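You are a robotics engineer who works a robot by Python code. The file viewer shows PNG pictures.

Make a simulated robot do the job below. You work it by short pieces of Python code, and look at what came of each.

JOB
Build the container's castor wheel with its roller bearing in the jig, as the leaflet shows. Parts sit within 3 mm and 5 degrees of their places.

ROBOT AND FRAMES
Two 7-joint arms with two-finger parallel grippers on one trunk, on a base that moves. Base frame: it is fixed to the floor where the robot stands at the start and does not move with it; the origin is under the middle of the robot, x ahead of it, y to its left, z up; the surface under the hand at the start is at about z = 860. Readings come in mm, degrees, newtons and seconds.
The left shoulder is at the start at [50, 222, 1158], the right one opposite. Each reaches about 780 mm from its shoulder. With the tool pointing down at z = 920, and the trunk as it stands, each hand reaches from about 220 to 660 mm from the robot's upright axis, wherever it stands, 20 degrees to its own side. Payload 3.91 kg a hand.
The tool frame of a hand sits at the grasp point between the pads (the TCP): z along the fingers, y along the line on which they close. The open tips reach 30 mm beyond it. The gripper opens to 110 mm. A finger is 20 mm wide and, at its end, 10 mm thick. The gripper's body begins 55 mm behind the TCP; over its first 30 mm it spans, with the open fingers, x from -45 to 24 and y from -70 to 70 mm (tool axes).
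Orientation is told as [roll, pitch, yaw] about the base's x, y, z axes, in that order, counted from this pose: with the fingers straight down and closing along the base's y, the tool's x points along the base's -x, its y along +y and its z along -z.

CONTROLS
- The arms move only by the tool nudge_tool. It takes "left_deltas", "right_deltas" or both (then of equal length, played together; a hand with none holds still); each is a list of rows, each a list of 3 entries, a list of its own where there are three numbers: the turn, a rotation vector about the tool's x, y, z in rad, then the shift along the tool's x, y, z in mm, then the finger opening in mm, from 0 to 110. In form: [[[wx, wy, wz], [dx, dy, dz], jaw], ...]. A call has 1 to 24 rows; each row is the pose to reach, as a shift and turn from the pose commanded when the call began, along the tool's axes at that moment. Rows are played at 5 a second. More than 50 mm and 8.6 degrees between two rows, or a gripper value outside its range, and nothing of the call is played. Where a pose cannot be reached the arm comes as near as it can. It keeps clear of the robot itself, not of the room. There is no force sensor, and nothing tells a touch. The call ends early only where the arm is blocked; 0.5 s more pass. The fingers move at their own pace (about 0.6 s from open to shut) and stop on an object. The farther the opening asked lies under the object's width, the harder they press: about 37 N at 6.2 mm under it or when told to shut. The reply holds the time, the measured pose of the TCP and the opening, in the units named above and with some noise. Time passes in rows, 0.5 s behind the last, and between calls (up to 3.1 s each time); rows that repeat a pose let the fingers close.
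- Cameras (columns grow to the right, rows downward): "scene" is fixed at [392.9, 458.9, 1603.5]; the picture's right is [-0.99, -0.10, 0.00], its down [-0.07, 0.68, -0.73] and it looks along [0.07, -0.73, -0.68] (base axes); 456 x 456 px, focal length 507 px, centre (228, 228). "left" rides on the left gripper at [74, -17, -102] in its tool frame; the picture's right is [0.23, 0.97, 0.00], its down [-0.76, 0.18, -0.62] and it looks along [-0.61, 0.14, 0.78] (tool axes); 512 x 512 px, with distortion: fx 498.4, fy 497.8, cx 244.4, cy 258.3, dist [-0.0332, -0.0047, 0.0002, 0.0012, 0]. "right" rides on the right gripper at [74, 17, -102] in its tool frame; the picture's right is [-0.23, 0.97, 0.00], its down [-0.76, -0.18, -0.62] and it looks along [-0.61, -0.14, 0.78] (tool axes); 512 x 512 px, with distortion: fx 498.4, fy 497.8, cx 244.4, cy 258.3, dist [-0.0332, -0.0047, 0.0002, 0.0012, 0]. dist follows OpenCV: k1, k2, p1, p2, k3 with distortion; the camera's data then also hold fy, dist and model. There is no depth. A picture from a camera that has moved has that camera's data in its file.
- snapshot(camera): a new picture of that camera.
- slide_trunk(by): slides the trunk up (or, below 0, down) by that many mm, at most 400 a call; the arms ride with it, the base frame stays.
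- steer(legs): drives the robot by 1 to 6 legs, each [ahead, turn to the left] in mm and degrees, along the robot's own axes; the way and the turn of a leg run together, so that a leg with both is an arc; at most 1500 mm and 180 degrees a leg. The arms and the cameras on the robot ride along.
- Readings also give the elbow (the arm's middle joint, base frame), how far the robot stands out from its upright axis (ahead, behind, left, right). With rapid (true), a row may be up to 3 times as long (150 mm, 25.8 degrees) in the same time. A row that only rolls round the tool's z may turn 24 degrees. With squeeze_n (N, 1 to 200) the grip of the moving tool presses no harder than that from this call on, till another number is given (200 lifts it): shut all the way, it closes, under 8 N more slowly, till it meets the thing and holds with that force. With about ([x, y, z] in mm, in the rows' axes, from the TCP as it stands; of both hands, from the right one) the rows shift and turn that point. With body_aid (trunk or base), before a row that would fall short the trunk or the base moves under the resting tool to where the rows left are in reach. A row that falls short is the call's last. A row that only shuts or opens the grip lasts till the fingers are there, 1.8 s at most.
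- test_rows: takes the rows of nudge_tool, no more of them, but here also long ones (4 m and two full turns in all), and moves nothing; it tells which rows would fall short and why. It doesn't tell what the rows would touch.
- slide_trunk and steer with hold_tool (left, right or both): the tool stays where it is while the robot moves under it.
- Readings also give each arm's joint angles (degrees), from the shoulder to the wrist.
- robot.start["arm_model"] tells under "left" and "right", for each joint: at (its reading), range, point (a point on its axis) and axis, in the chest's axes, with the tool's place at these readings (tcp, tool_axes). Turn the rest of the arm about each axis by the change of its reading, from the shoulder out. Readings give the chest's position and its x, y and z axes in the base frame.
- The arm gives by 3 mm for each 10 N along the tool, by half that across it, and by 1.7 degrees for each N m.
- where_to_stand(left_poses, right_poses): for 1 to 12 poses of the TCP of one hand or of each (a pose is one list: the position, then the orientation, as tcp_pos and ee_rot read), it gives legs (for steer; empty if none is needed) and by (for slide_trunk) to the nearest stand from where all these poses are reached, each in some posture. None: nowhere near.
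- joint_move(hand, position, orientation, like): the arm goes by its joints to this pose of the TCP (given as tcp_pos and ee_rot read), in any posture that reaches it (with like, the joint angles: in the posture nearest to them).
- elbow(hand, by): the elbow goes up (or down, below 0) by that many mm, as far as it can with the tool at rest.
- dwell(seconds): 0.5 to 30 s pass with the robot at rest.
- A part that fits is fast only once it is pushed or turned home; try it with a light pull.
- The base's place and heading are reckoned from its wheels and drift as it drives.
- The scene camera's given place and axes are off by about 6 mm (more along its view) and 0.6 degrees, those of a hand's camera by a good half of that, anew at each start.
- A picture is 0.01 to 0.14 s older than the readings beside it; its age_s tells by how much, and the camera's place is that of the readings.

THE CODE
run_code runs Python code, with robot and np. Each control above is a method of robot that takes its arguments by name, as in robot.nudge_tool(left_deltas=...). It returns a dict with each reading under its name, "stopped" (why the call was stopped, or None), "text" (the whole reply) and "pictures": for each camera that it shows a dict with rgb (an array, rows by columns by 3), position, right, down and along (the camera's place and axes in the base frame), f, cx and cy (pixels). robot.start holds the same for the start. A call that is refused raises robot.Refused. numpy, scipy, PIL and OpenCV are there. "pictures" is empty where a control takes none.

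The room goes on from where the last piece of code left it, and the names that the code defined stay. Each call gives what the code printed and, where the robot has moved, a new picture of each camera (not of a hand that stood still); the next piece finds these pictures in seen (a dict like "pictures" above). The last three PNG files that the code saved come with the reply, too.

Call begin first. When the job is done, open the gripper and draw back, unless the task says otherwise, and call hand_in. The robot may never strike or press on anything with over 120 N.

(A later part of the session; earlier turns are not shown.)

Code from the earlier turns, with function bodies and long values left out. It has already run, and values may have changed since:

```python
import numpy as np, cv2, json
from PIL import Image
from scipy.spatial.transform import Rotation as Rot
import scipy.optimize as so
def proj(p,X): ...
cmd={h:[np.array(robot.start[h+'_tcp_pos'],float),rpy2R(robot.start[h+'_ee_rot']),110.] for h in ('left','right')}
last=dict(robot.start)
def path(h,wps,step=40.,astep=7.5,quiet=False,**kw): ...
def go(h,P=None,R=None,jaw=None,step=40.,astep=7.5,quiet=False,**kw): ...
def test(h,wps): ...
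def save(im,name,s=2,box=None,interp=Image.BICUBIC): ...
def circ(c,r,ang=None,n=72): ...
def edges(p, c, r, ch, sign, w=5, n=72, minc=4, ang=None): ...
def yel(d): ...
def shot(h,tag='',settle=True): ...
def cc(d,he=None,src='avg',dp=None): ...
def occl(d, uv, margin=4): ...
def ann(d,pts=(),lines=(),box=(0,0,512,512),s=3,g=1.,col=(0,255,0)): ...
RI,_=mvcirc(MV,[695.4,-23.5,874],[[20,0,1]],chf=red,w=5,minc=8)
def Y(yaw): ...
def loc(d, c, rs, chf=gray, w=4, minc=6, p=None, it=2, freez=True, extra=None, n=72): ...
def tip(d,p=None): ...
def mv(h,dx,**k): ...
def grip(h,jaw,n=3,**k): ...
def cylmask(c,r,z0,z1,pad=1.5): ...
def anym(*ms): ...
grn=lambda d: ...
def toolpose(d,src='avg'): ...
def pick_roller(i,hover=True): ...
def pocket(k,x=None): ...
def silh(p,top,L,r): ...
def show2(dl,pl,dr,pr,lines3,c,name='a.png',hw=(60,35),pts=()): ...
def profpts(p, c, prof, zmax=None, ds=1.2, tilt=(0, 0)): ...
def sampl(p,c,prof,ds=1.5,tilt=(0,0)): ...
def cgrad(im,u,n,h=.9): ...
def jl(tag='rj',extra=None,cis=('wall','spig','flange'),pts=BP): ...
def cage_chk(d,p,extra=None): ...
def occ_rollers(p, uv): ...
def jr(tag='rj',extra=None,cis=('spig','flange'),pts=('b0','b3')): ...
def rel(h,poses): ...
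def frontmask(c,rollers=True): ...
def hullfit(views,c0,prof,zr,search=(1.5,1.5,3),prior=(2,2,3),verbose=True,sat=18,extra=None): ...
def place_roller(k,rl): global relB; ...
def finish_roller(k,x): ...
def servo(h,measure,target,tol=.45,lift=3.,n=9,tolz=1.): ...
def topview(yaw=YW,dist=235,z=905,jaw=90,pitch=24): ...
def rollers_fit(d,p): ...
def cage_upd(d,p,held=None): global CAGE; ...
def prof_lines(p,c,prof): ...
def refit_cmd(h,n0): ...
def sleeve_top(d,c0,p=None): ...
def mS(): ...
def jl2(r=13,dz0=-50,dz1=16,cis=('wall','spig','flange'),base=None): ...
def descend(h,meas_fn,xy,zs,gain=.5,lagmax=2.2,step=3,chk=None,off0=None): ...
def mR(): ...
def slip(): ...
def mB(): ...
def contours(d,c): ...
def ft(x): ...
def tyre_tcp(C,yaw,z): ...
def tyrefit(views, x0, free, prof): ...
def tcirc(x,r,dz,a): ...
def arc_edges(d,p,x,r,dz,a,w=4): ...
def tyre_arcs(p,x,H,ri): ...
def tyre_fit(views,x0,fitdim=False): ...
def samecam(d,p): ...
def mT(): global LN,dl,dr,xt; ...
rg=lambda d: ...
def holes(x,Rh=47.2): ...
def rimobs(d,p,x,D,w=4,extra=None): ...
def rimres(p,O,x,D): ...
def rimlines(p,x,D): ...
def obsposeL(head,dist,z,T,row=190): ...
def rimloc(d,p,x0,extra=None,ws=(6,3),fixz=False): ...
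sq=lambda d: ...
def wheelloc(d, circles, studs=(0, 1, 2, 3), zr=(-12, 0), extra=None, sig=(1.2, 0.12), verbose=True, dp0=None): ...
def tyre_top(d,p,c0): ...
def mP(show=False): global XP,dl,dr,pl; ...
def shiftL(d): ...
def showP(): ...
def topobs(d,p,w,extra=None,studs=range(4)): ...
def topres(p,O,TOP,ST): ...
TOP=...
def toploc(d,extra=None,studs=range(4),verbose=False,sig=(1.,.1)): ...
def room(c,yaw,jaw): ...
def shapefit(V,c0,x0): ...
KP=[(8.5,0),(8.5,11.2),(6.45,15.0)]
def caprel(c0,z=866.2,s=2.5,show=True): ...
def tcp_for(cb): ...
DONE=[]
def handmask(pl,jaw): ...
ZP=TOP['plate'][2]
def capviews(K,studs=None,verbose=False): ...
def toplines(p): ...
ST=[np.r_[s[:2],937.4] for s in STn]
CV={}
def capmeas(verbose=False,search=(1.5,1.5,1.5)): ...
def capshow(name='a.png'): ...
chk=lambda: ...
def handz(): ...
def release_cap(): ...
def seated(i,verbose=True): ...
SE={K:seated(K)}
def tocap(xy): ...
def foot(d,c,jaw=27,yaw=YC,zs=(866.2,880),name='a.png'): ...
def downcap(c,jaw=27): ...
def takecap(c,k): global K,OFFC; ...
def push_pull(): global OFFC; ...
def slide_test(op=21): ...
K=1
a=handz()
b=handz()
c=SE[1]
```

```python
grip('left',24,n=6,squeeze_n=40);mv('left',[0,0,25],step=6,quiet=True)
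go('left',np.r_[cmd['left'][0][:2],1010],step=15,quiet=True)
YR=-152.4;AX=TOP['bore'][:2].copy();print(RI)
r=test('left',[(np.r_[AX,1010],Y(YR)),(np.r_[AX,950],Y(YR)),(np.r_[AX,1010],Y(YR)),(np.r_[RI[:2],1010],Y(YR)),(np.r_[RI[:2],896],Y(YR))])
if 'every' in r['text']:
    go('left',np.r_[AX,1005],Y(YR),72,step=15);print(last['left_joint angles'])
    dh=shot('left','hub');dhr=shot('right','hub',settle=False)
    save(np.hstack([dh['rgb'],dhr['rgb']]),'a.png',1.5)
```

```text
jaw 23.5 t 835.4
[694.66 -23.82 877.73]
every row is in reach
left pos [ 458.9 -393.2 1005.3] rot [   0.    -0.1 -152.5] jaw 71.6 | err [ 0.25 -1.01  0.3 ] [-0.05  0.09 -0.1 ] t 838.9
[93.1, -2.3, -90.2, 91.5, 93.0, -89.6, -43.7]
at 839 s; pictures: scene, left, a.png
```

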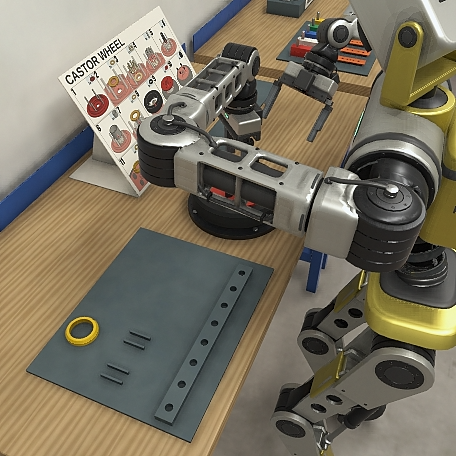

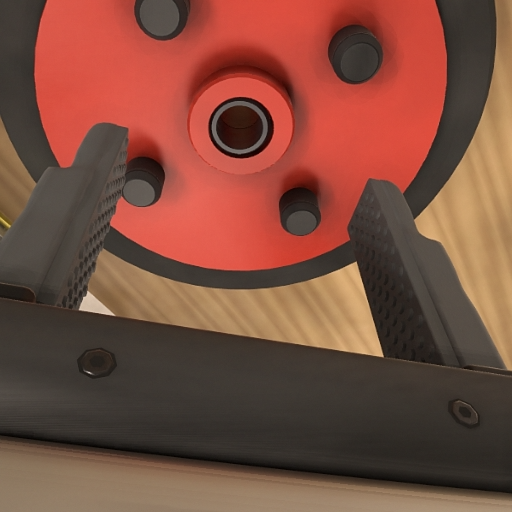

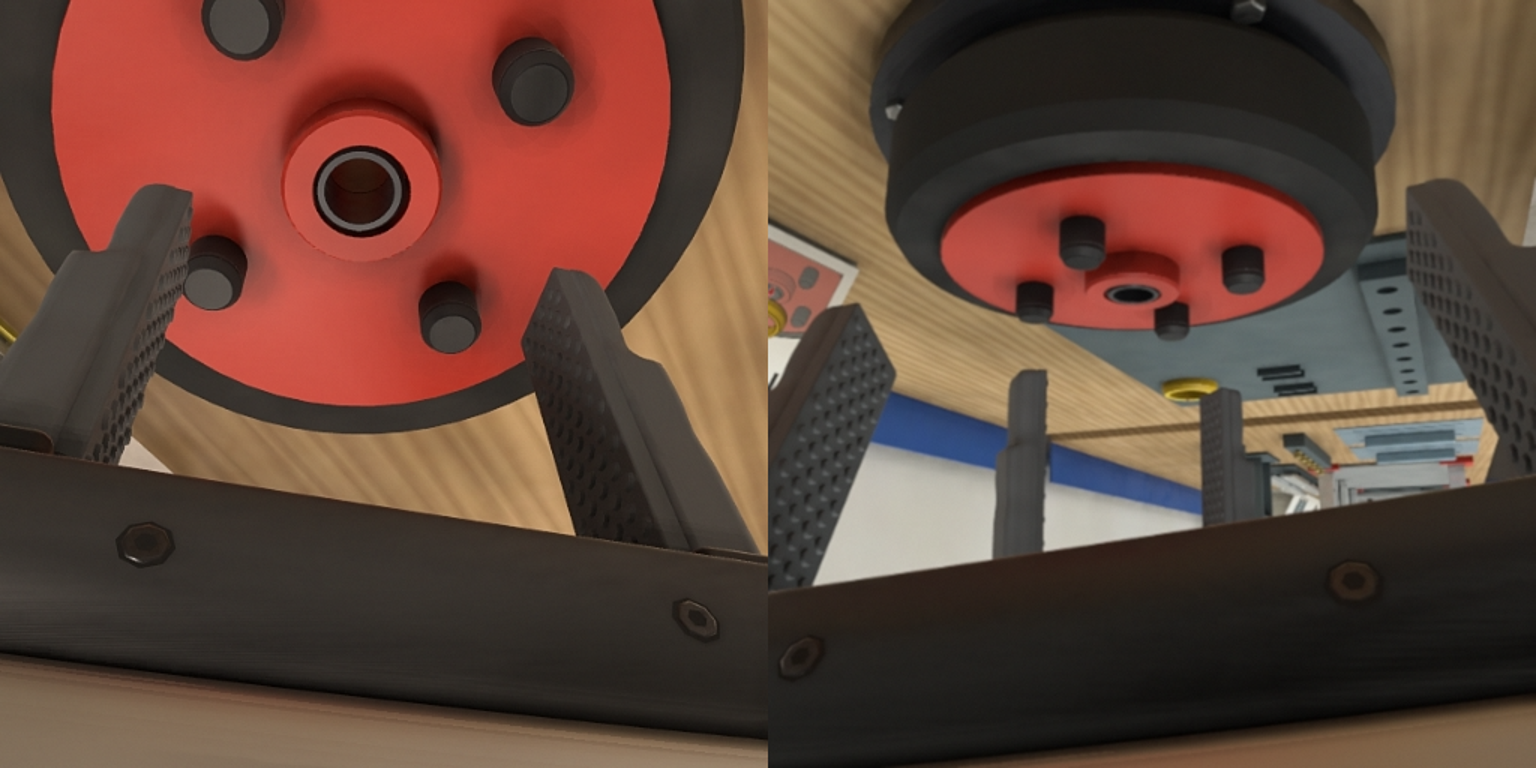

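```python
capm=anym(*[cylmask(s,8.5,ZP,ZP+17,1.5) for s in ST])
ph=toploc(dh,extra=capm,studs=(),verbose=True);phr=toploc(dhr,extra=anym(capm,handmask(ph,dh['jaw'])),studs=(),verbose=True)
HP=[(20,ZP-938.52),(20,-1.5),(18.5,0)]
show2(dh,ph,dhr,phr,[lambda p:np.vstack(prof_lines(p,TOP['bore'][:3],HP))],np.r_[AX,934],hw=(70,45),name='b.png')
print([(j['range']) for j in robot.start['arm_model']['left']['joints']] if 'joints' in robot.start['arm_model']['left'] else robot.start['arm_model']['left'].keys())
path('left',[(np.r_[RI[:2],1005],None,72,35),(np.r_[RI[:2],935],None,72,20)])
d1=shot('left','ring');print(last['left_joint angles'])
```

```text
top dp [-0.   -0.32  0.59 -0.01  0.01  0.  ] {'plate': 59, 'bore': 40} 0.32
  top dp [ 0.96  1.83  0.7  -0.   -0.12  0.  ] {'plate': 108, 'bore': 40} 0.54
dict_keys(['at', 'range', 'point', 'axis', 'slides', 'tcp', 'tool_axes'])
left pos [695.3 -23.8 933.3] rot [   0.1   -0.1 -152.4] jaw 71.6 | err [ 0.64  0.02 -1.7 ] [-0.13  0.04  0.  ] t 843.3
[84.1, 56.4, -92.9, 89.4, 86.8, -82.0, -104.0]
at 844 s; pictures: scene, left, b.png
```

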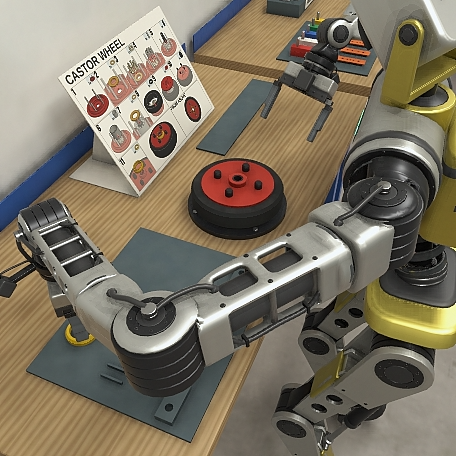

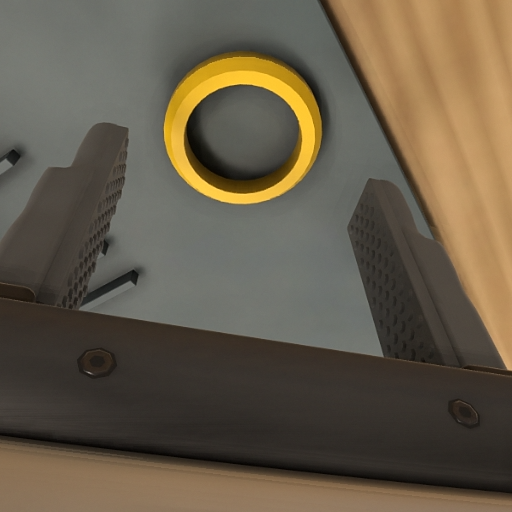

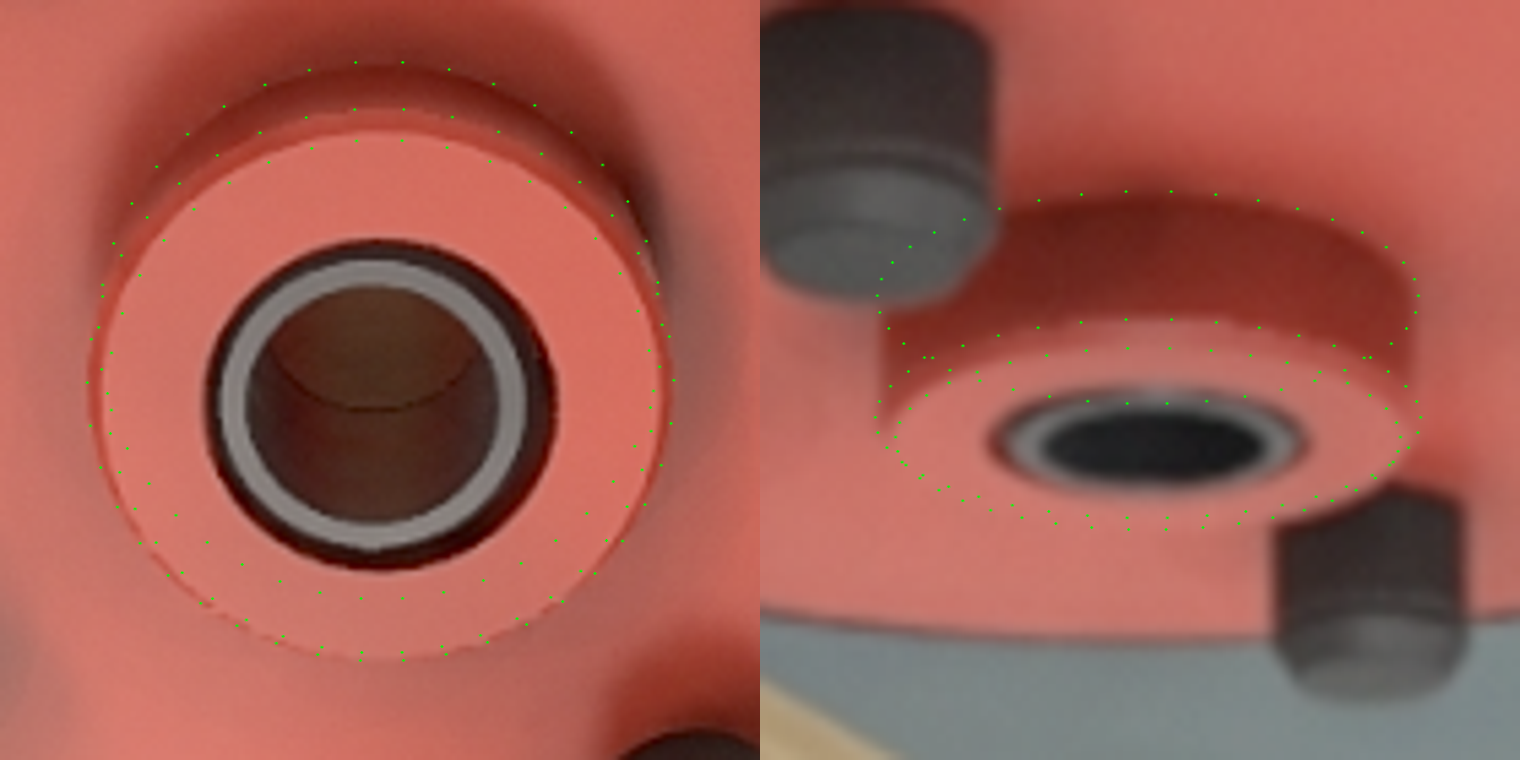

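```python
print(robot.start['arm_model']['left']['range'])
go('left',np.r_[RI[:2],915],step=8)
d2=shot('left','ring')
V=[(d1,cc(d1)),(d2,cc(d2))]
ims=[]
for dd,pp in V:
    c,rms,n=loc(dd,RI,[[20.4,0,1]],chf=yel,w=4,p=pp);print(c,rms,n)
    u=proj(pp,RI-[0,0,5]).round().astype(int)
    ims.append(ann(dd,[],[proj(pp,circ(c,20.4,n=40)),proj(pp,circ(c,24.5,n=40)),proj(pp,circ(c-[0,0,4.5],28.5,n=40)),proj(pp,circ(c-[0,0,11],28.5,n=40)),proj(pp,circ(c-[0,0,11],20.4,n=40))],box=(u[0]-98,u[1]-98,u[0]+98,u[1]+98),s=4,g=.8))
save(np.hstack(ims),'a.png',1)
```

```text
[[-66.0, 170.0], [-23.0, 147.0], [-147.0, 147.0], [2.0, 144.0], [-164.0, 164.0], [-115.0, 115.0], [-172.0, 172.0]]
left pos [695.5 -23.1 913.6] rot [   0.    -0.2 -152.4] jaw 71.6 | err [ 0.84  0.72 -1.4 ] [-0.09  0.18  0.  ] t 844.6
[695.48 -22.85 879.19] 0.026 73
[694.76 -22.91 877.92] 0.029 72
at 845 s; pictures: scene, left, a.png
```

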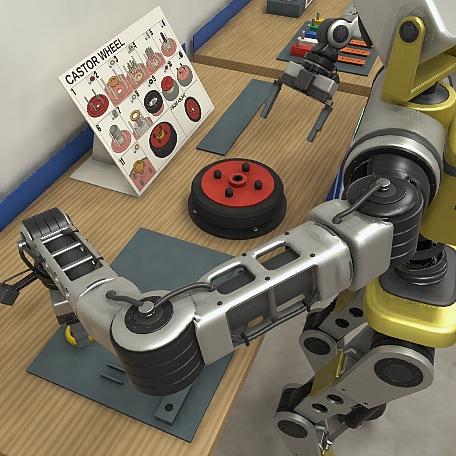

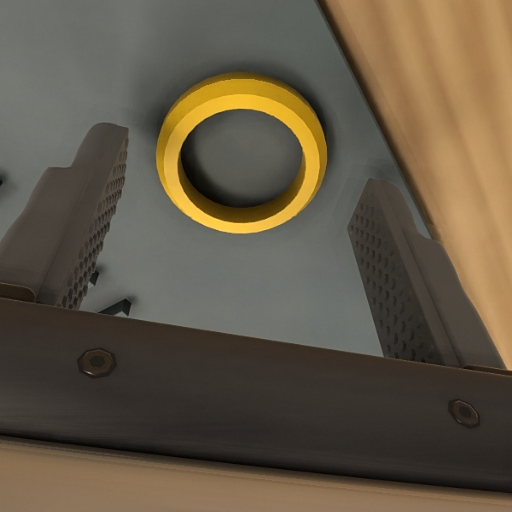

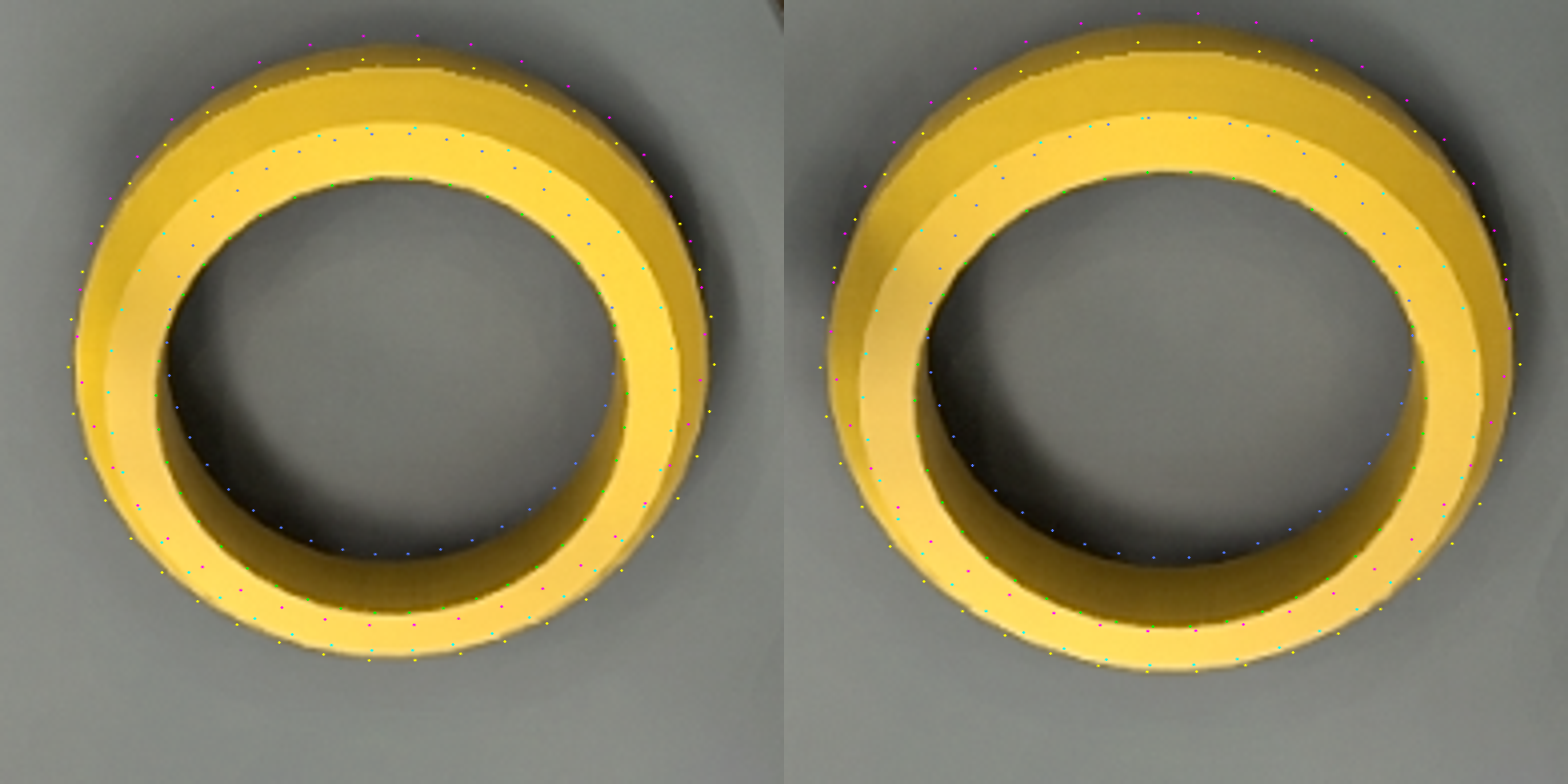

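```python
RP=[(28,-11),(28,-4.5),(25,0)]
def ringrel(c0,show=True):
    d=shot('left','ring');p=cc(d)
    c,rms,n=loc(d,c0,[[20.4,0,1]],chf=yel,w=5,p=p);t=tip(d,p)
    print('  ring top',c,rms,n,'tip',t,'ring-tip (tool)',p['tR'].T@(c-t),d['jaw'])
    if show:
        u=proj(p,c-[0,0,5]).round().astype(int)
        save(ann(d,[],[proj(p,circ(c,20.4,n=40))]+prof_lines(p,c,RP),box=(max(u[0]-160,0),max(u[1]-110,0),u[0]+160,u[1]+110),s=4,g=.8),'a.png',1)
    return c,t,d,p
go('left',np.r_[694.4,-23.2,905],jaw=68,step=4,quiet=True)
c,t,d,p=ringrel(np.array([694.8,-22.9,877.9]),False)
go('left',np.r_[cmd['left'][0][:2]+(c-t)[:2]*.6,898.4],step=3,quiet=True)
c,t,d,p=ringrel(c)
```

```text
ring top [695.03 -22.92 878.92] 0.042 72 tip [694.73 -23.91 874.54] ring-tip (tool) [ 0.72 -0.73 -4.39] 67.5
  ring top [694.66 -22.77 879.21] 0.051 73 tip [694.41 -22.68 867.57] ring-tip (tool) [  0.18   0.21 -11.64] 67.5
at 848 s; pictures: scene, left, a.png
```

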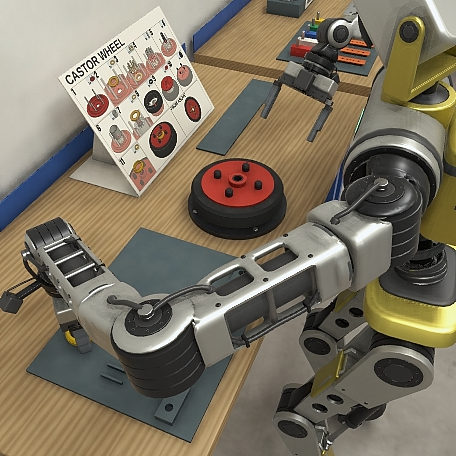

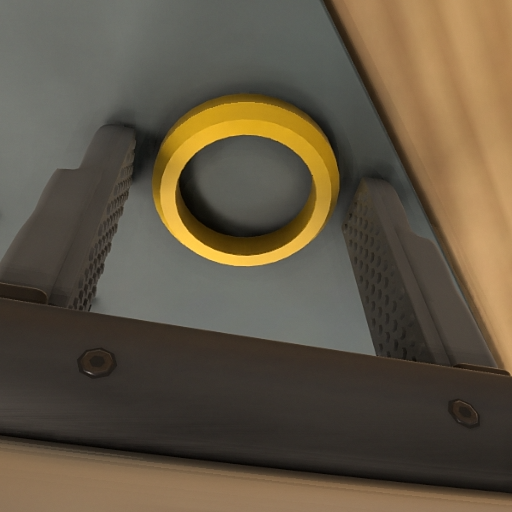

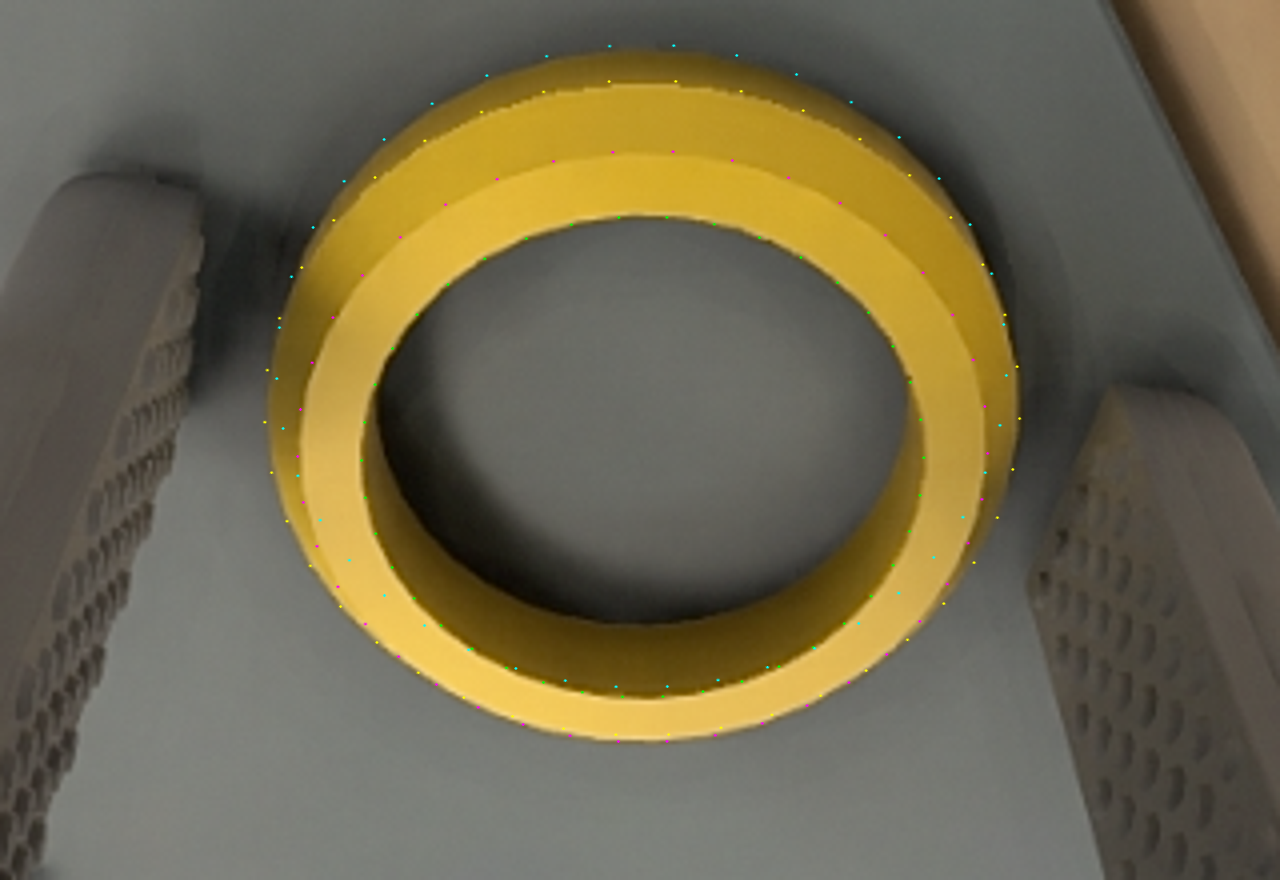

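```python
mv('left',[0,0,1.4],quiet=True)
c,t,d,p=ringrel(c,False)
grip('left',0,n=6,squeeze_n=30)
c,t,d,p=ringrel(c,False);o=p['tR'].T@(c-t)
mv('left',[0,0,30],step=8,quiet=True)
c,t,d,p=ringrel(c+[0,0,30]);OFFR=p['tR'].T@(c-t)
```

```text
ring top [695.4  -22.77 878.48] 0.038 72 tip [695.18 -22.53 869.11] ring-tip (tool) [ 0.08  0.32 -9.37] 67.5
jaw 55.0 t 851.1
  ring top [695.38 -22.54 878.91] 0.041 73 tip [695.21 -22.53 869.11] ring-tip (tool) [ 0.14  0.09 -9.81] 55.0
  ring top [695.88 -22.8  909.44] 0.033 65 tip [695.65 -22.84 899.51] ring-tip (tool) [ 0.21  0.08 -9.94] 55.0
at 853 s; pictures: scene, left, a.png
```

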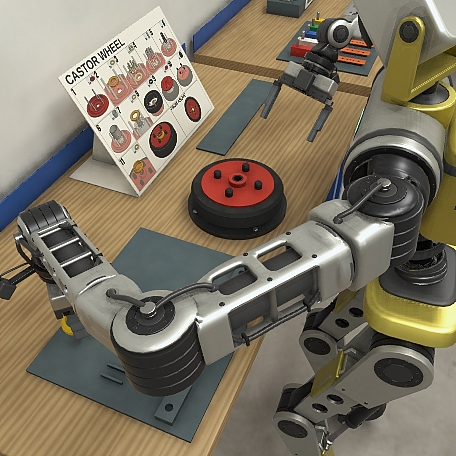

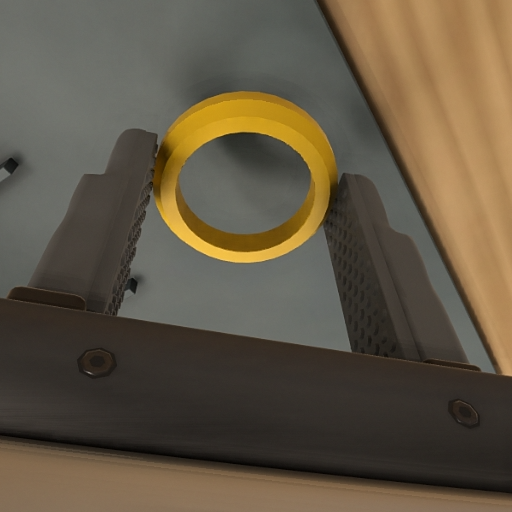

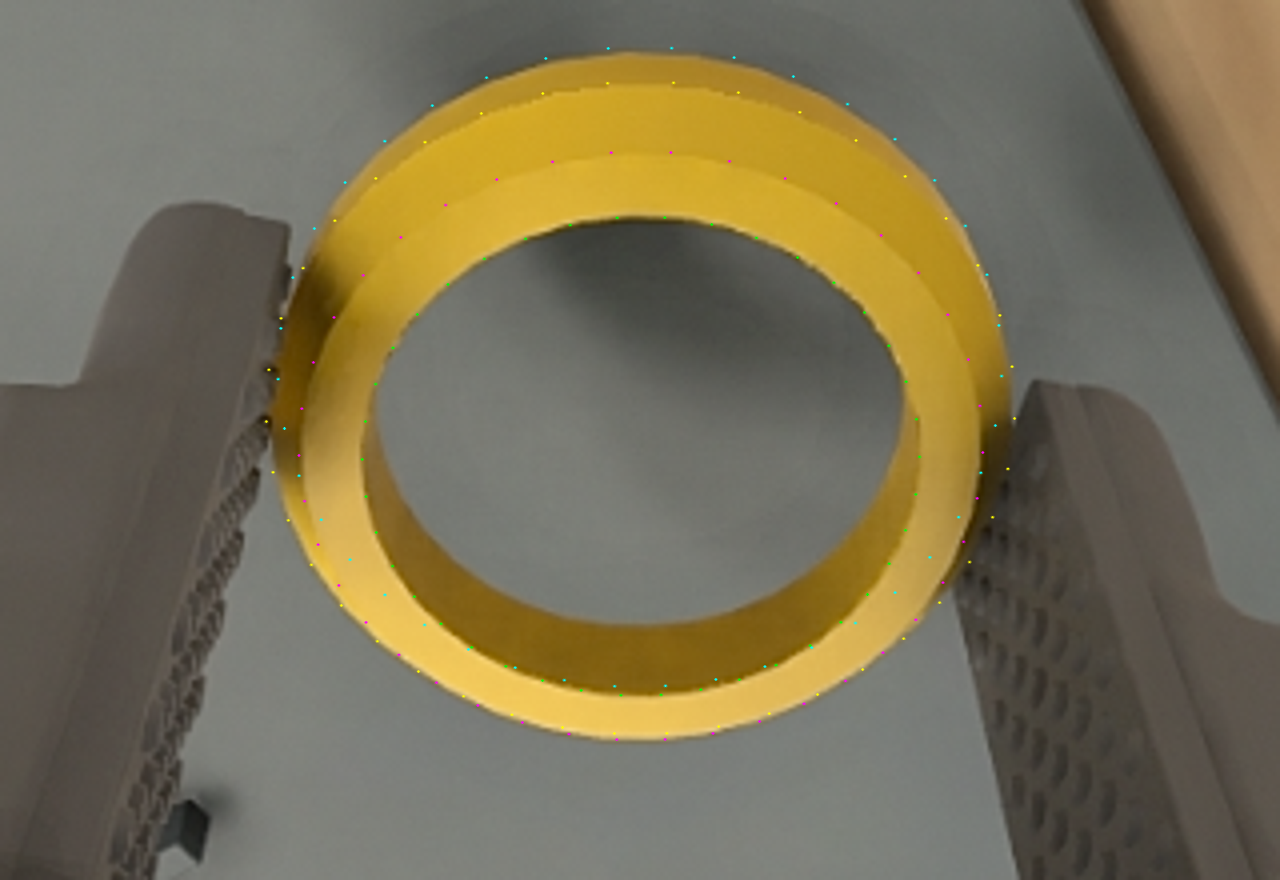

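```python
ZH=TOP['bore'][2]
T=np.r_[AX,ZH+12+11]-Y(YR)@(OFFR+[0,0,30])
path('left',[(np.r_[cmd['left'][0][:2],1010],None,None,25),(np.r_[T[:2],1010],None,None,30),(T,None,None,8)])
RV={}
def ringviews(verbose=False):
    dl=shot('left','ringw');dr=shot('right','ringw',settle=False)
    p0=cc(dl,src='tcp');c=tip(dl,p0)+p0['tR']@OFFR
    def rm(p,uv):
        out=cylmask(c,28,c[2]-11,c[2],1.5)(p,uv)
        if p['h']=='left':
            ins=np.ones(len(uv),bool)
            for dz in(0,-10):
                h=proj(p,circ(c+[0,0,dz],19,n=40)).astype(np.float32)
                ins&=np.array([cv2.pointPolygonTest(h,(float(a),float(b)),False)>=0 for a,b in uv],bool)
            out&=~ins
        return out
    if np.linalg.norm(dl['cP']-dl['P'])>2.5:
        L=[toolpose(dl,s) for s in('tcp','fk')];dl['avg']=(np.mean([l[0] for l in L],0),Rot.from_matrix([l[1] for l in L]).mean().as_matrix())
    pl=toploc(dl,extra=anym(capm,rm),studs=(),verbose=verbose);hm=handmask(pl,dl['jaw'])
    pr=toploc(dr,extra=anym(capm,rm,hm),studs=(),verbose=verbose)
    RV.update(dl=dl,pl=pl,dr=dr,pr=pr,hm=hm);return dl,pl,dr,pr,hm
dl,pl,dr,pr,hm=ringviews(True)
c0=tip(dl,pl)+pl['tR']@OFFR
c,rms,n=loc(dl,c0,[[20.4,0,1]],chf=grn,w=4,p=pl);print(c0,c,rms,n)
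def ringshow(c,name='a.png'):
    show2(RV['dl'],RV['pl'],RV['dr'],RV['pr'],[lambda p:np.vstack(prof_lines(p,c,RP+[(20.4,0)])),lambda p:np.vstack(prof_lines(p,TOP['bore'][:3],[(19,0),(11.97,0)]))],c-[0,0,10],hw=(125,60),name=name)
ringshow(c0)
```

```text
left pos [ 459.  -393.7  982.6] rot [   0.1    0.  -152.4] jaw 55.0 | err [ 0.57 -1.49  1.01] [-0.09 -0.05 -0.  ] t 858.4
  top dp [-0.31  0.34  0.12 -0.06  0.01  0.  ] {'plate': 57, 'bore': 24} 0.2
  top dp [ 0.85  1.84  0.91 -0.04  0.01  0.  ] {'plate': 94, 'bore': 27} 0.4
[ 458.44 -392.53  961.92] [ 458.57 -392.43  962.21] 0.022 73
at 859 s; pictures: scene, left, a.png
```

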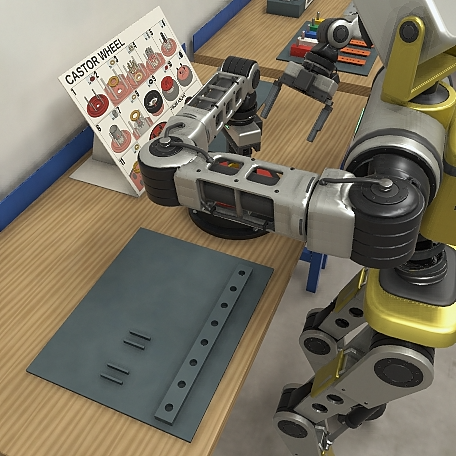

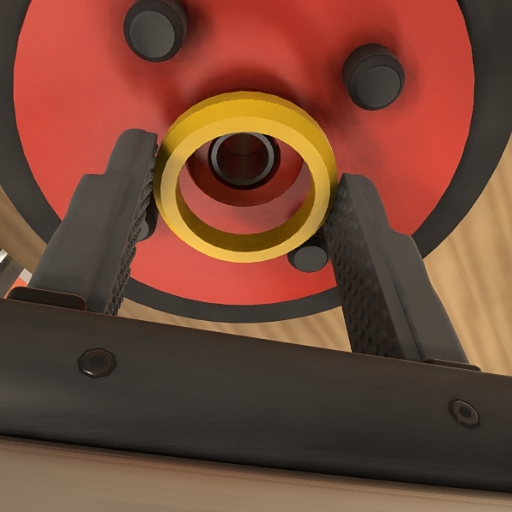

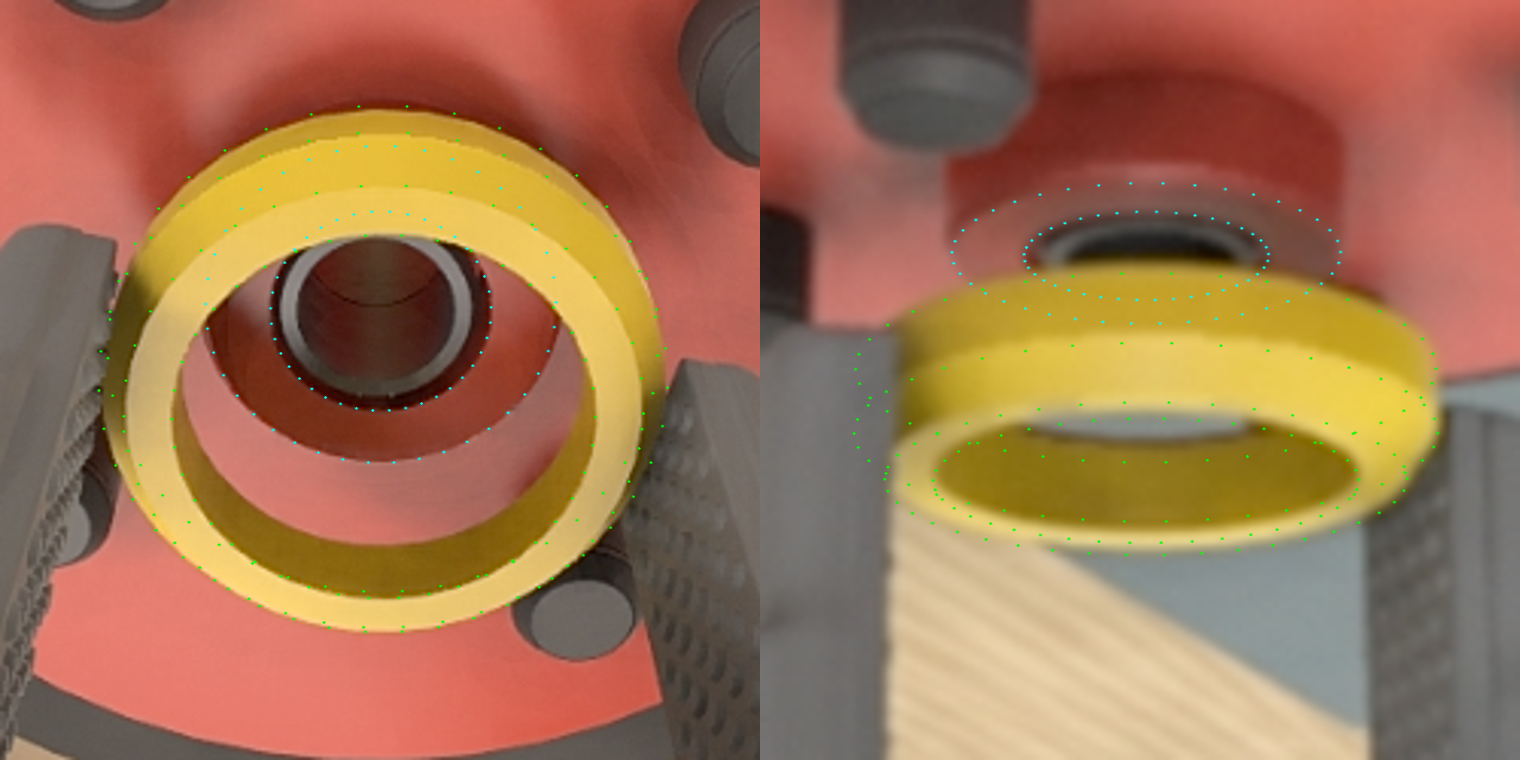

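```python
def ringfit(views,c0,rb=None,verbose=True,tilt=True):
    c0=np.array(c0,float);x=np.r_[c0,rb or 20.5,0,0,11,28]
    def pts(x,r,dz,a):
        G=Rot.from_rotvec(np.radians([x[4],x[5],0])).as_matrix()
        return x[:3]+np.c_[r*np.cos(a),r*np.sin(a),np.full(len(a),dz)]@G.T
    for it in range(2):
        O=[]
        for d,p,hm in views:
            a0=np.arctan2(*(p['position'][:2]-x[:2])[::-1]);g=d['rgb'][...,1].astype(float)
            far=a0+np.pi+np.radians(np.arange(-75,76,4.));near=a0+np.radians(np.arange(-60,61,4.))
            for key,r,dz,sg,ang in(('b',x[3],0,1,far),('b',x[3],0,1,near),('t',25,0,-1,a0+np.pi+np.radians(np.arange(-30,31,4.))),('o',x[7],-x[6],-1,near)):
                uv,a=edges(p,x[:3]+[0,0,dz],r,g,sg,w=3 if it==0 else 2,minc=5,ang=ang)
                if len(uv)<3: continue
                ok=~occl(d,uv)
                if hm is not None: ok&=~hm(p,uv)
                if ok.sum()>2:O.append((p,key,uv[ok],a[ok]))
        def f(x):
            out=[]
            for p,key,uv,a in O:
                r,dz={'b':(x[3],0),'t':(x[8] if len(x)>8 else 25,0),'o':(x[7],-x[6])}[key]
                u=proj(p,pts(x,r,dz,a));t=proj(p,pts(x,r,dz,a+1e-3))-u;n=np.c_[t[:,1],-t[:,0]];n/=np.linalg.norm(n,axis=1,keepdims=True)
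                out.append(((uv-u)*n).sum(1)/(.25 if key=='b' else .6))
            return np.concatenate(out+[[(x[3]-(rb or 20.5))/(.01 if rb else .5),x[4]/(3 if tilt else .01),x[5]/(3 if tilt else .01),(x[6]-11)/1,(x[7]-28)/.05]])
        s=so.least_squares(f,x,loss='soft_l1');x=s.x
    if verbose:print('  ringfit',x.round(2),[(k,len(u)) for p,k,u,a in O],np.median(np.abs(s.fun)).round(2))
    return x
x=ringfit([(dl,pl,None),(dr,pr,hm)],c0-[0,0,.5]);x2=ringfit([(dl,pl,None),(dr,pr,hm)],c0-[0,0,.5],tilt=False)
print(pl['tR'].T@(x[:3]-tip(dl,pl)),pl['tR'].T@(x2[:3]-tip(dl,pl)),x[:2]-AX)
ringshow(x[:3])
```

```text
ringfit [ 458.09 -392.88  961.11   20.5    -0.32    0.47   10.82   27.92] [('b', 38), ('b', 31), ('t', 16), ('o', 29), ('b', 36), ('b', 29), ('t', 16), ('o', 26)] 0.43
  ringfit [ 458.07 -392.88  961.14   20.56   -0.01    0.01   10.65   27.95] [('b', 38), ('b', 31), ('t', 16), ('o', 29), ('b', 36), ('b', 29), ('t', 16), ('o', 27)] 0.56
[-0.26  0.22 -9.12] [-0.28  0.22 -9.15] [-0.57 -0.69]
at 859 s; pictures: a.png
```

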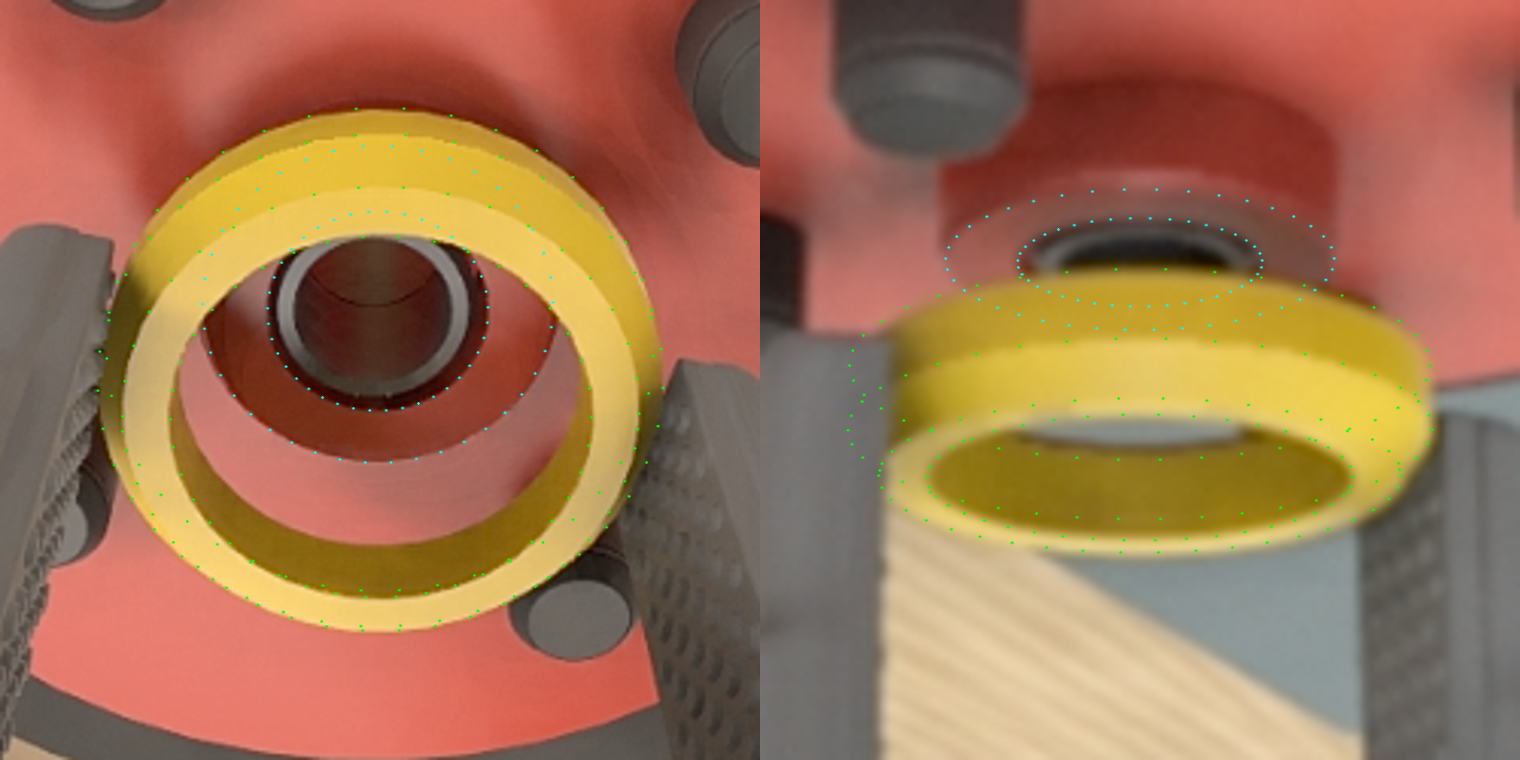

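```python
OFFR=np.array([-.27,.22,-9.13]);RH=10.8
def ringmeas():
    dl,pl,dr,pr,hm=ringviews();c=tip(dl,pl)+pl['tR']@OFFR
    x=ringfit([(dl,pl,None),(dr,pr,hm)],c,rb=20.5,verbose=False);RV.update(x=x,c=c,off=pl['tR'].T@(x[:3]-tip(dl,pl)))
    return x[:3]
x=servo('left',ringmeas,np.r_[AX,ZH+3+RH],tol=.35,tolz=1.,n=7);print(RV['x'],RV['c'],RV['off']);ringshow(x)
```

```text
err [ 0.56  0.69 -8.85]
   err [-0.06  0.56 -0.21]
   err [-0.2  -0.52  0.26]
   err [-0.16 -0.55  0.24]
   err [ 0.29  0.54 -0.23]
   err [0.26 0.48 0.01]
   err [-0.62 -0.11 -0.38]
   err [ 0.75 -0.38  0.14]
[ 457.91 -391.8   952.19   20.5    -0.29    0.49   10.85   27.9 ] [ 457.88 -391.82  952.18] [-0.24  0.22 -9.13]
at 868 s; pictures: scene, left, a.png
```

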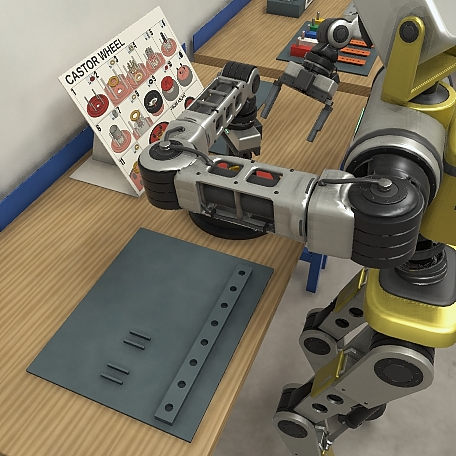

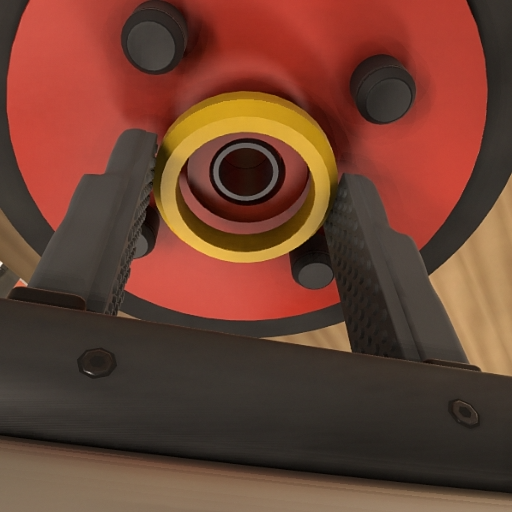

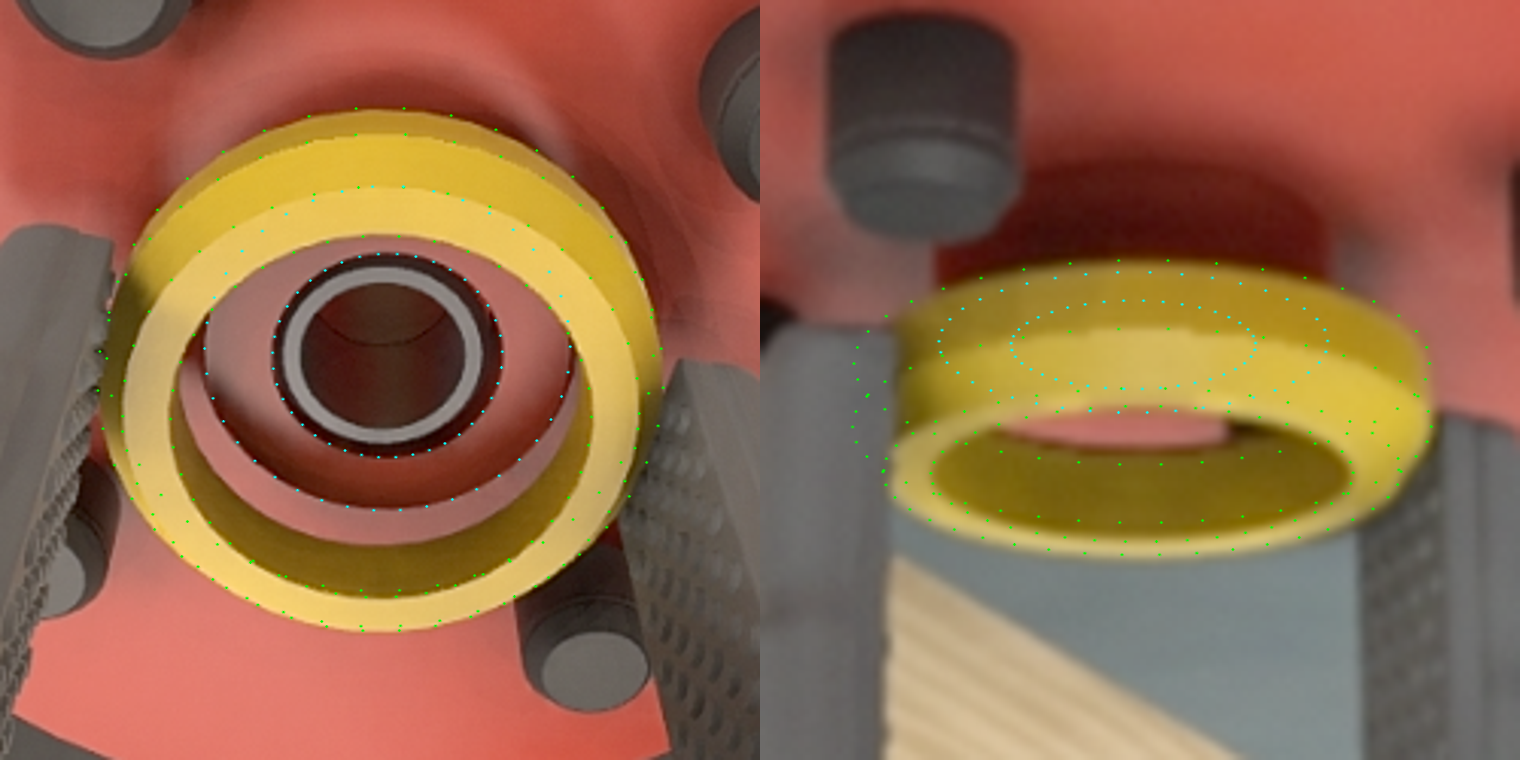

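```python
rchk=lambda:('tilt',RV['x'][4:6].round(1),'off',RV['off'].round(2),RV['dl']['jaw'])
x,off0=descend('left',ringmeas,AX,[z+RH for z in(939.5,937.5,935,932.5,930,928)],gain=.5,lagmax=2.2,chk=rchk);ringshow(x)
```

```text
z 950.3 at 950.14 lag -0.16 xy [0.3  0.54] ('tilt', array([-0.3,  0.5]), 'off', array([-0.22,  0.22, -9.16]), 55.0)
  z 948.3 at 948.09 lag -0.21 xy [ 0.34 -0.45] ('tilt', array([-0.3,  0.4]), 'off', array([-0.2 ,  0.2 , -9.21]), 55.0)
  z 945.8 at 945.39 lag -0.41 xy [-0.48 -0.55] ('tilt', array([-0.4,  0.5]), 'off', array([-0.17,  0.2 , -9.23]), 55.0)
  z 943.3 at 943.32 lag 0.02 xy [-0.49 -0.54] ('tilt', array([-0.4,  0.5]), 'off', array([-0.16,  0.19, -9.25]), 55.0)
  z 940.8 at 940.65 lag -0.15 xy [ 0.28 -0.52] ('tilt', array([-0.3,  0.4]), 'off', array([-0.18,  0.19, -9.23]), 55.0)
  z 938.8 at 939.18 lag 0.38 xy [ 0.38 -0.47] ('tilt', array([0. , 0.3]), 'off', array([-0.15,  0.2 , -9.31]), 55.0)
at 875 s; pictures: scene, left, a.png
```

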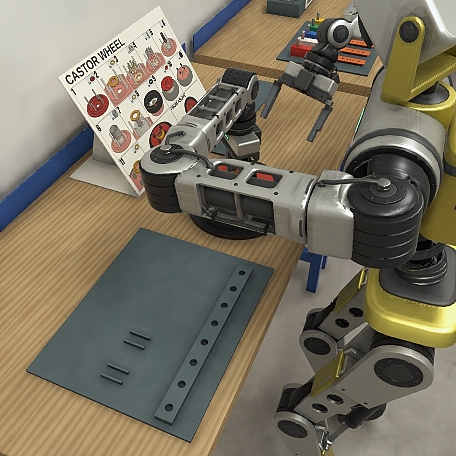

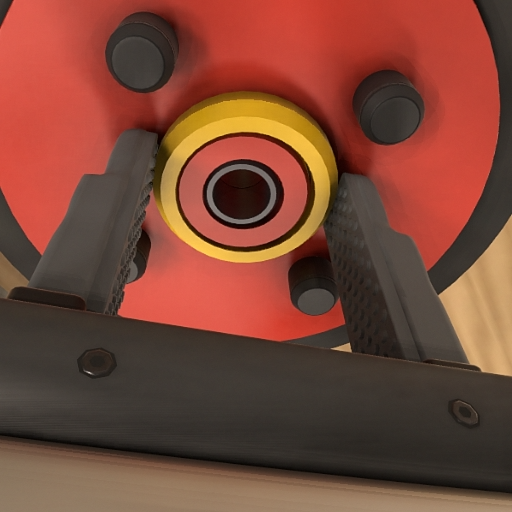

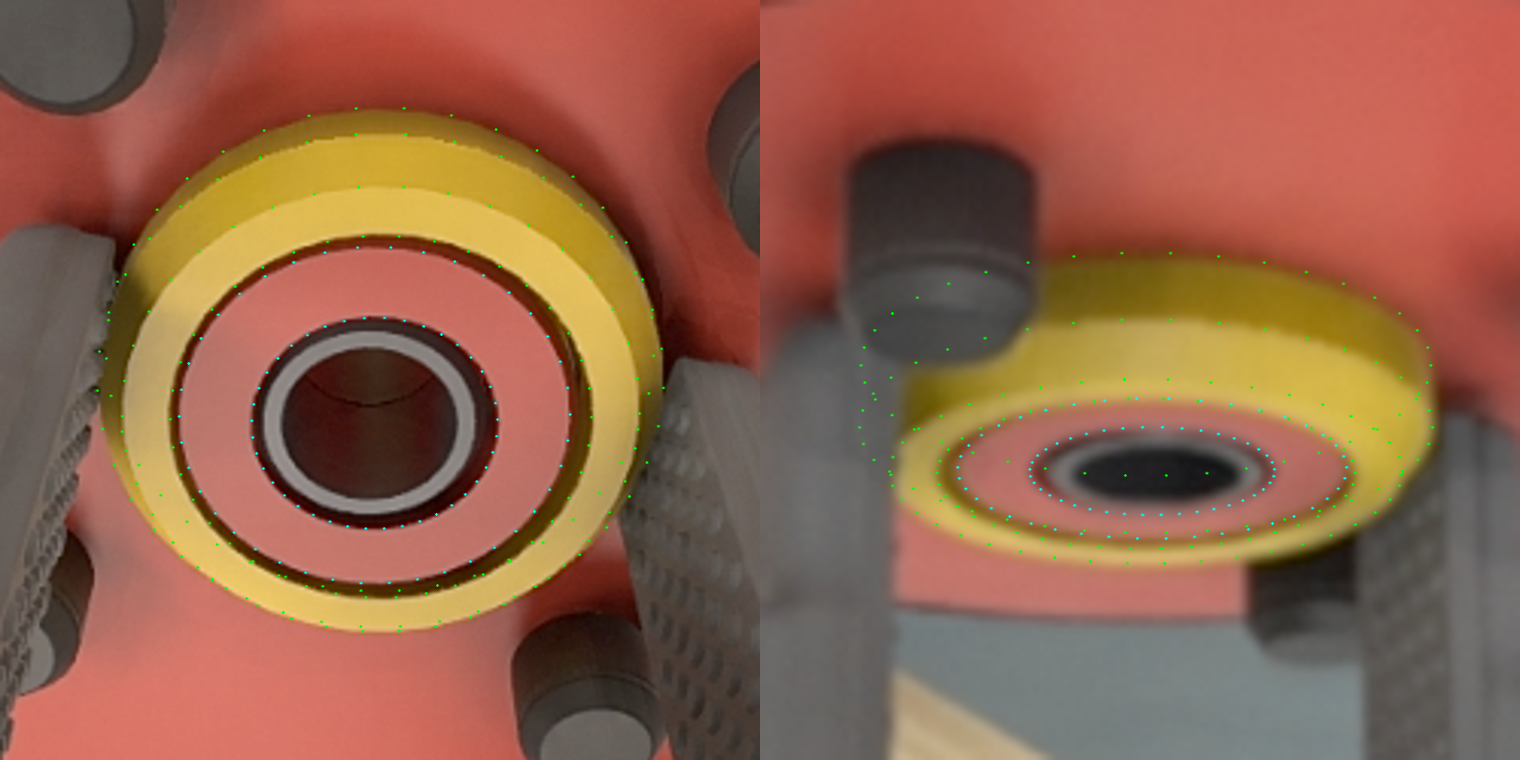

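```python
for z in (925,922,920,924,927.7,929.5,931):
    go('left',np.r_[cmd['left'][0][:2],z+RH+off0],step=2,quiet=True);x=ringmeas();print(z,(x-np.r_[AX,RH]).round(2),'lag',round(x[2]-RH-z,2),RV['dl']['P'],rchk())
ringshow(x)
```

```text
925 [ -0.04  -0.07 927.9 ] lag 2.9 [ 458.  -390.4  958.7] ('tilt', array([0. , 0.2]), 'off', array([-0.15,  0.2 , -9.31]), 55.0)
922 [ -0.06  -0.06 927.91] lag 5.91 [ 458.  -390.3  958.7] ('tilt', array([-0.1,  0.1]), 'off', array([-0.16,  0.2 , -9.33]), 55.0)
920 [ -0.04  -0.06 927.91] lag 7.91 [ 458.  -390.3  958.6] ('tilt', array([-0. ,  0.1]), 'off', array([-0.15,  0.21, -9.35]), 55.0)
924 [ -0.05  -0.08 927.9 ] lag 3.9 [ 458.  -390.3  958.6] ('tilt', array([-0. ,  0.2]), 'off', array([-0.15,  0.21, -9.35]), 55.0)
927.7 [ -0.04  -0.09 927.92] lag 0.22 [ 458.3 -390.3  958.7] ('tilt', array([0. , 0.2]), 'off', array([-0.17,  0.21, -9.33]), 55.0)
929.5 [ -0.06  -0.1  927.92] lag -1.58 [ 459.4 -389.6  959.5] ('tilt', array([0. , 0.2]), 'off', array([-0.2 ,  0.22, -9.27]), 55.0)
931 [ -0.06  -0.17 930.98] lag -0.02 [ 459.6 -390.9  960.3] ('tilt', array([-0.3,  0.5]), 'off', array([-0.15,  0.2 , -9.3 ]), 55.0)
at 882 s; pictures: scene, a.png
```

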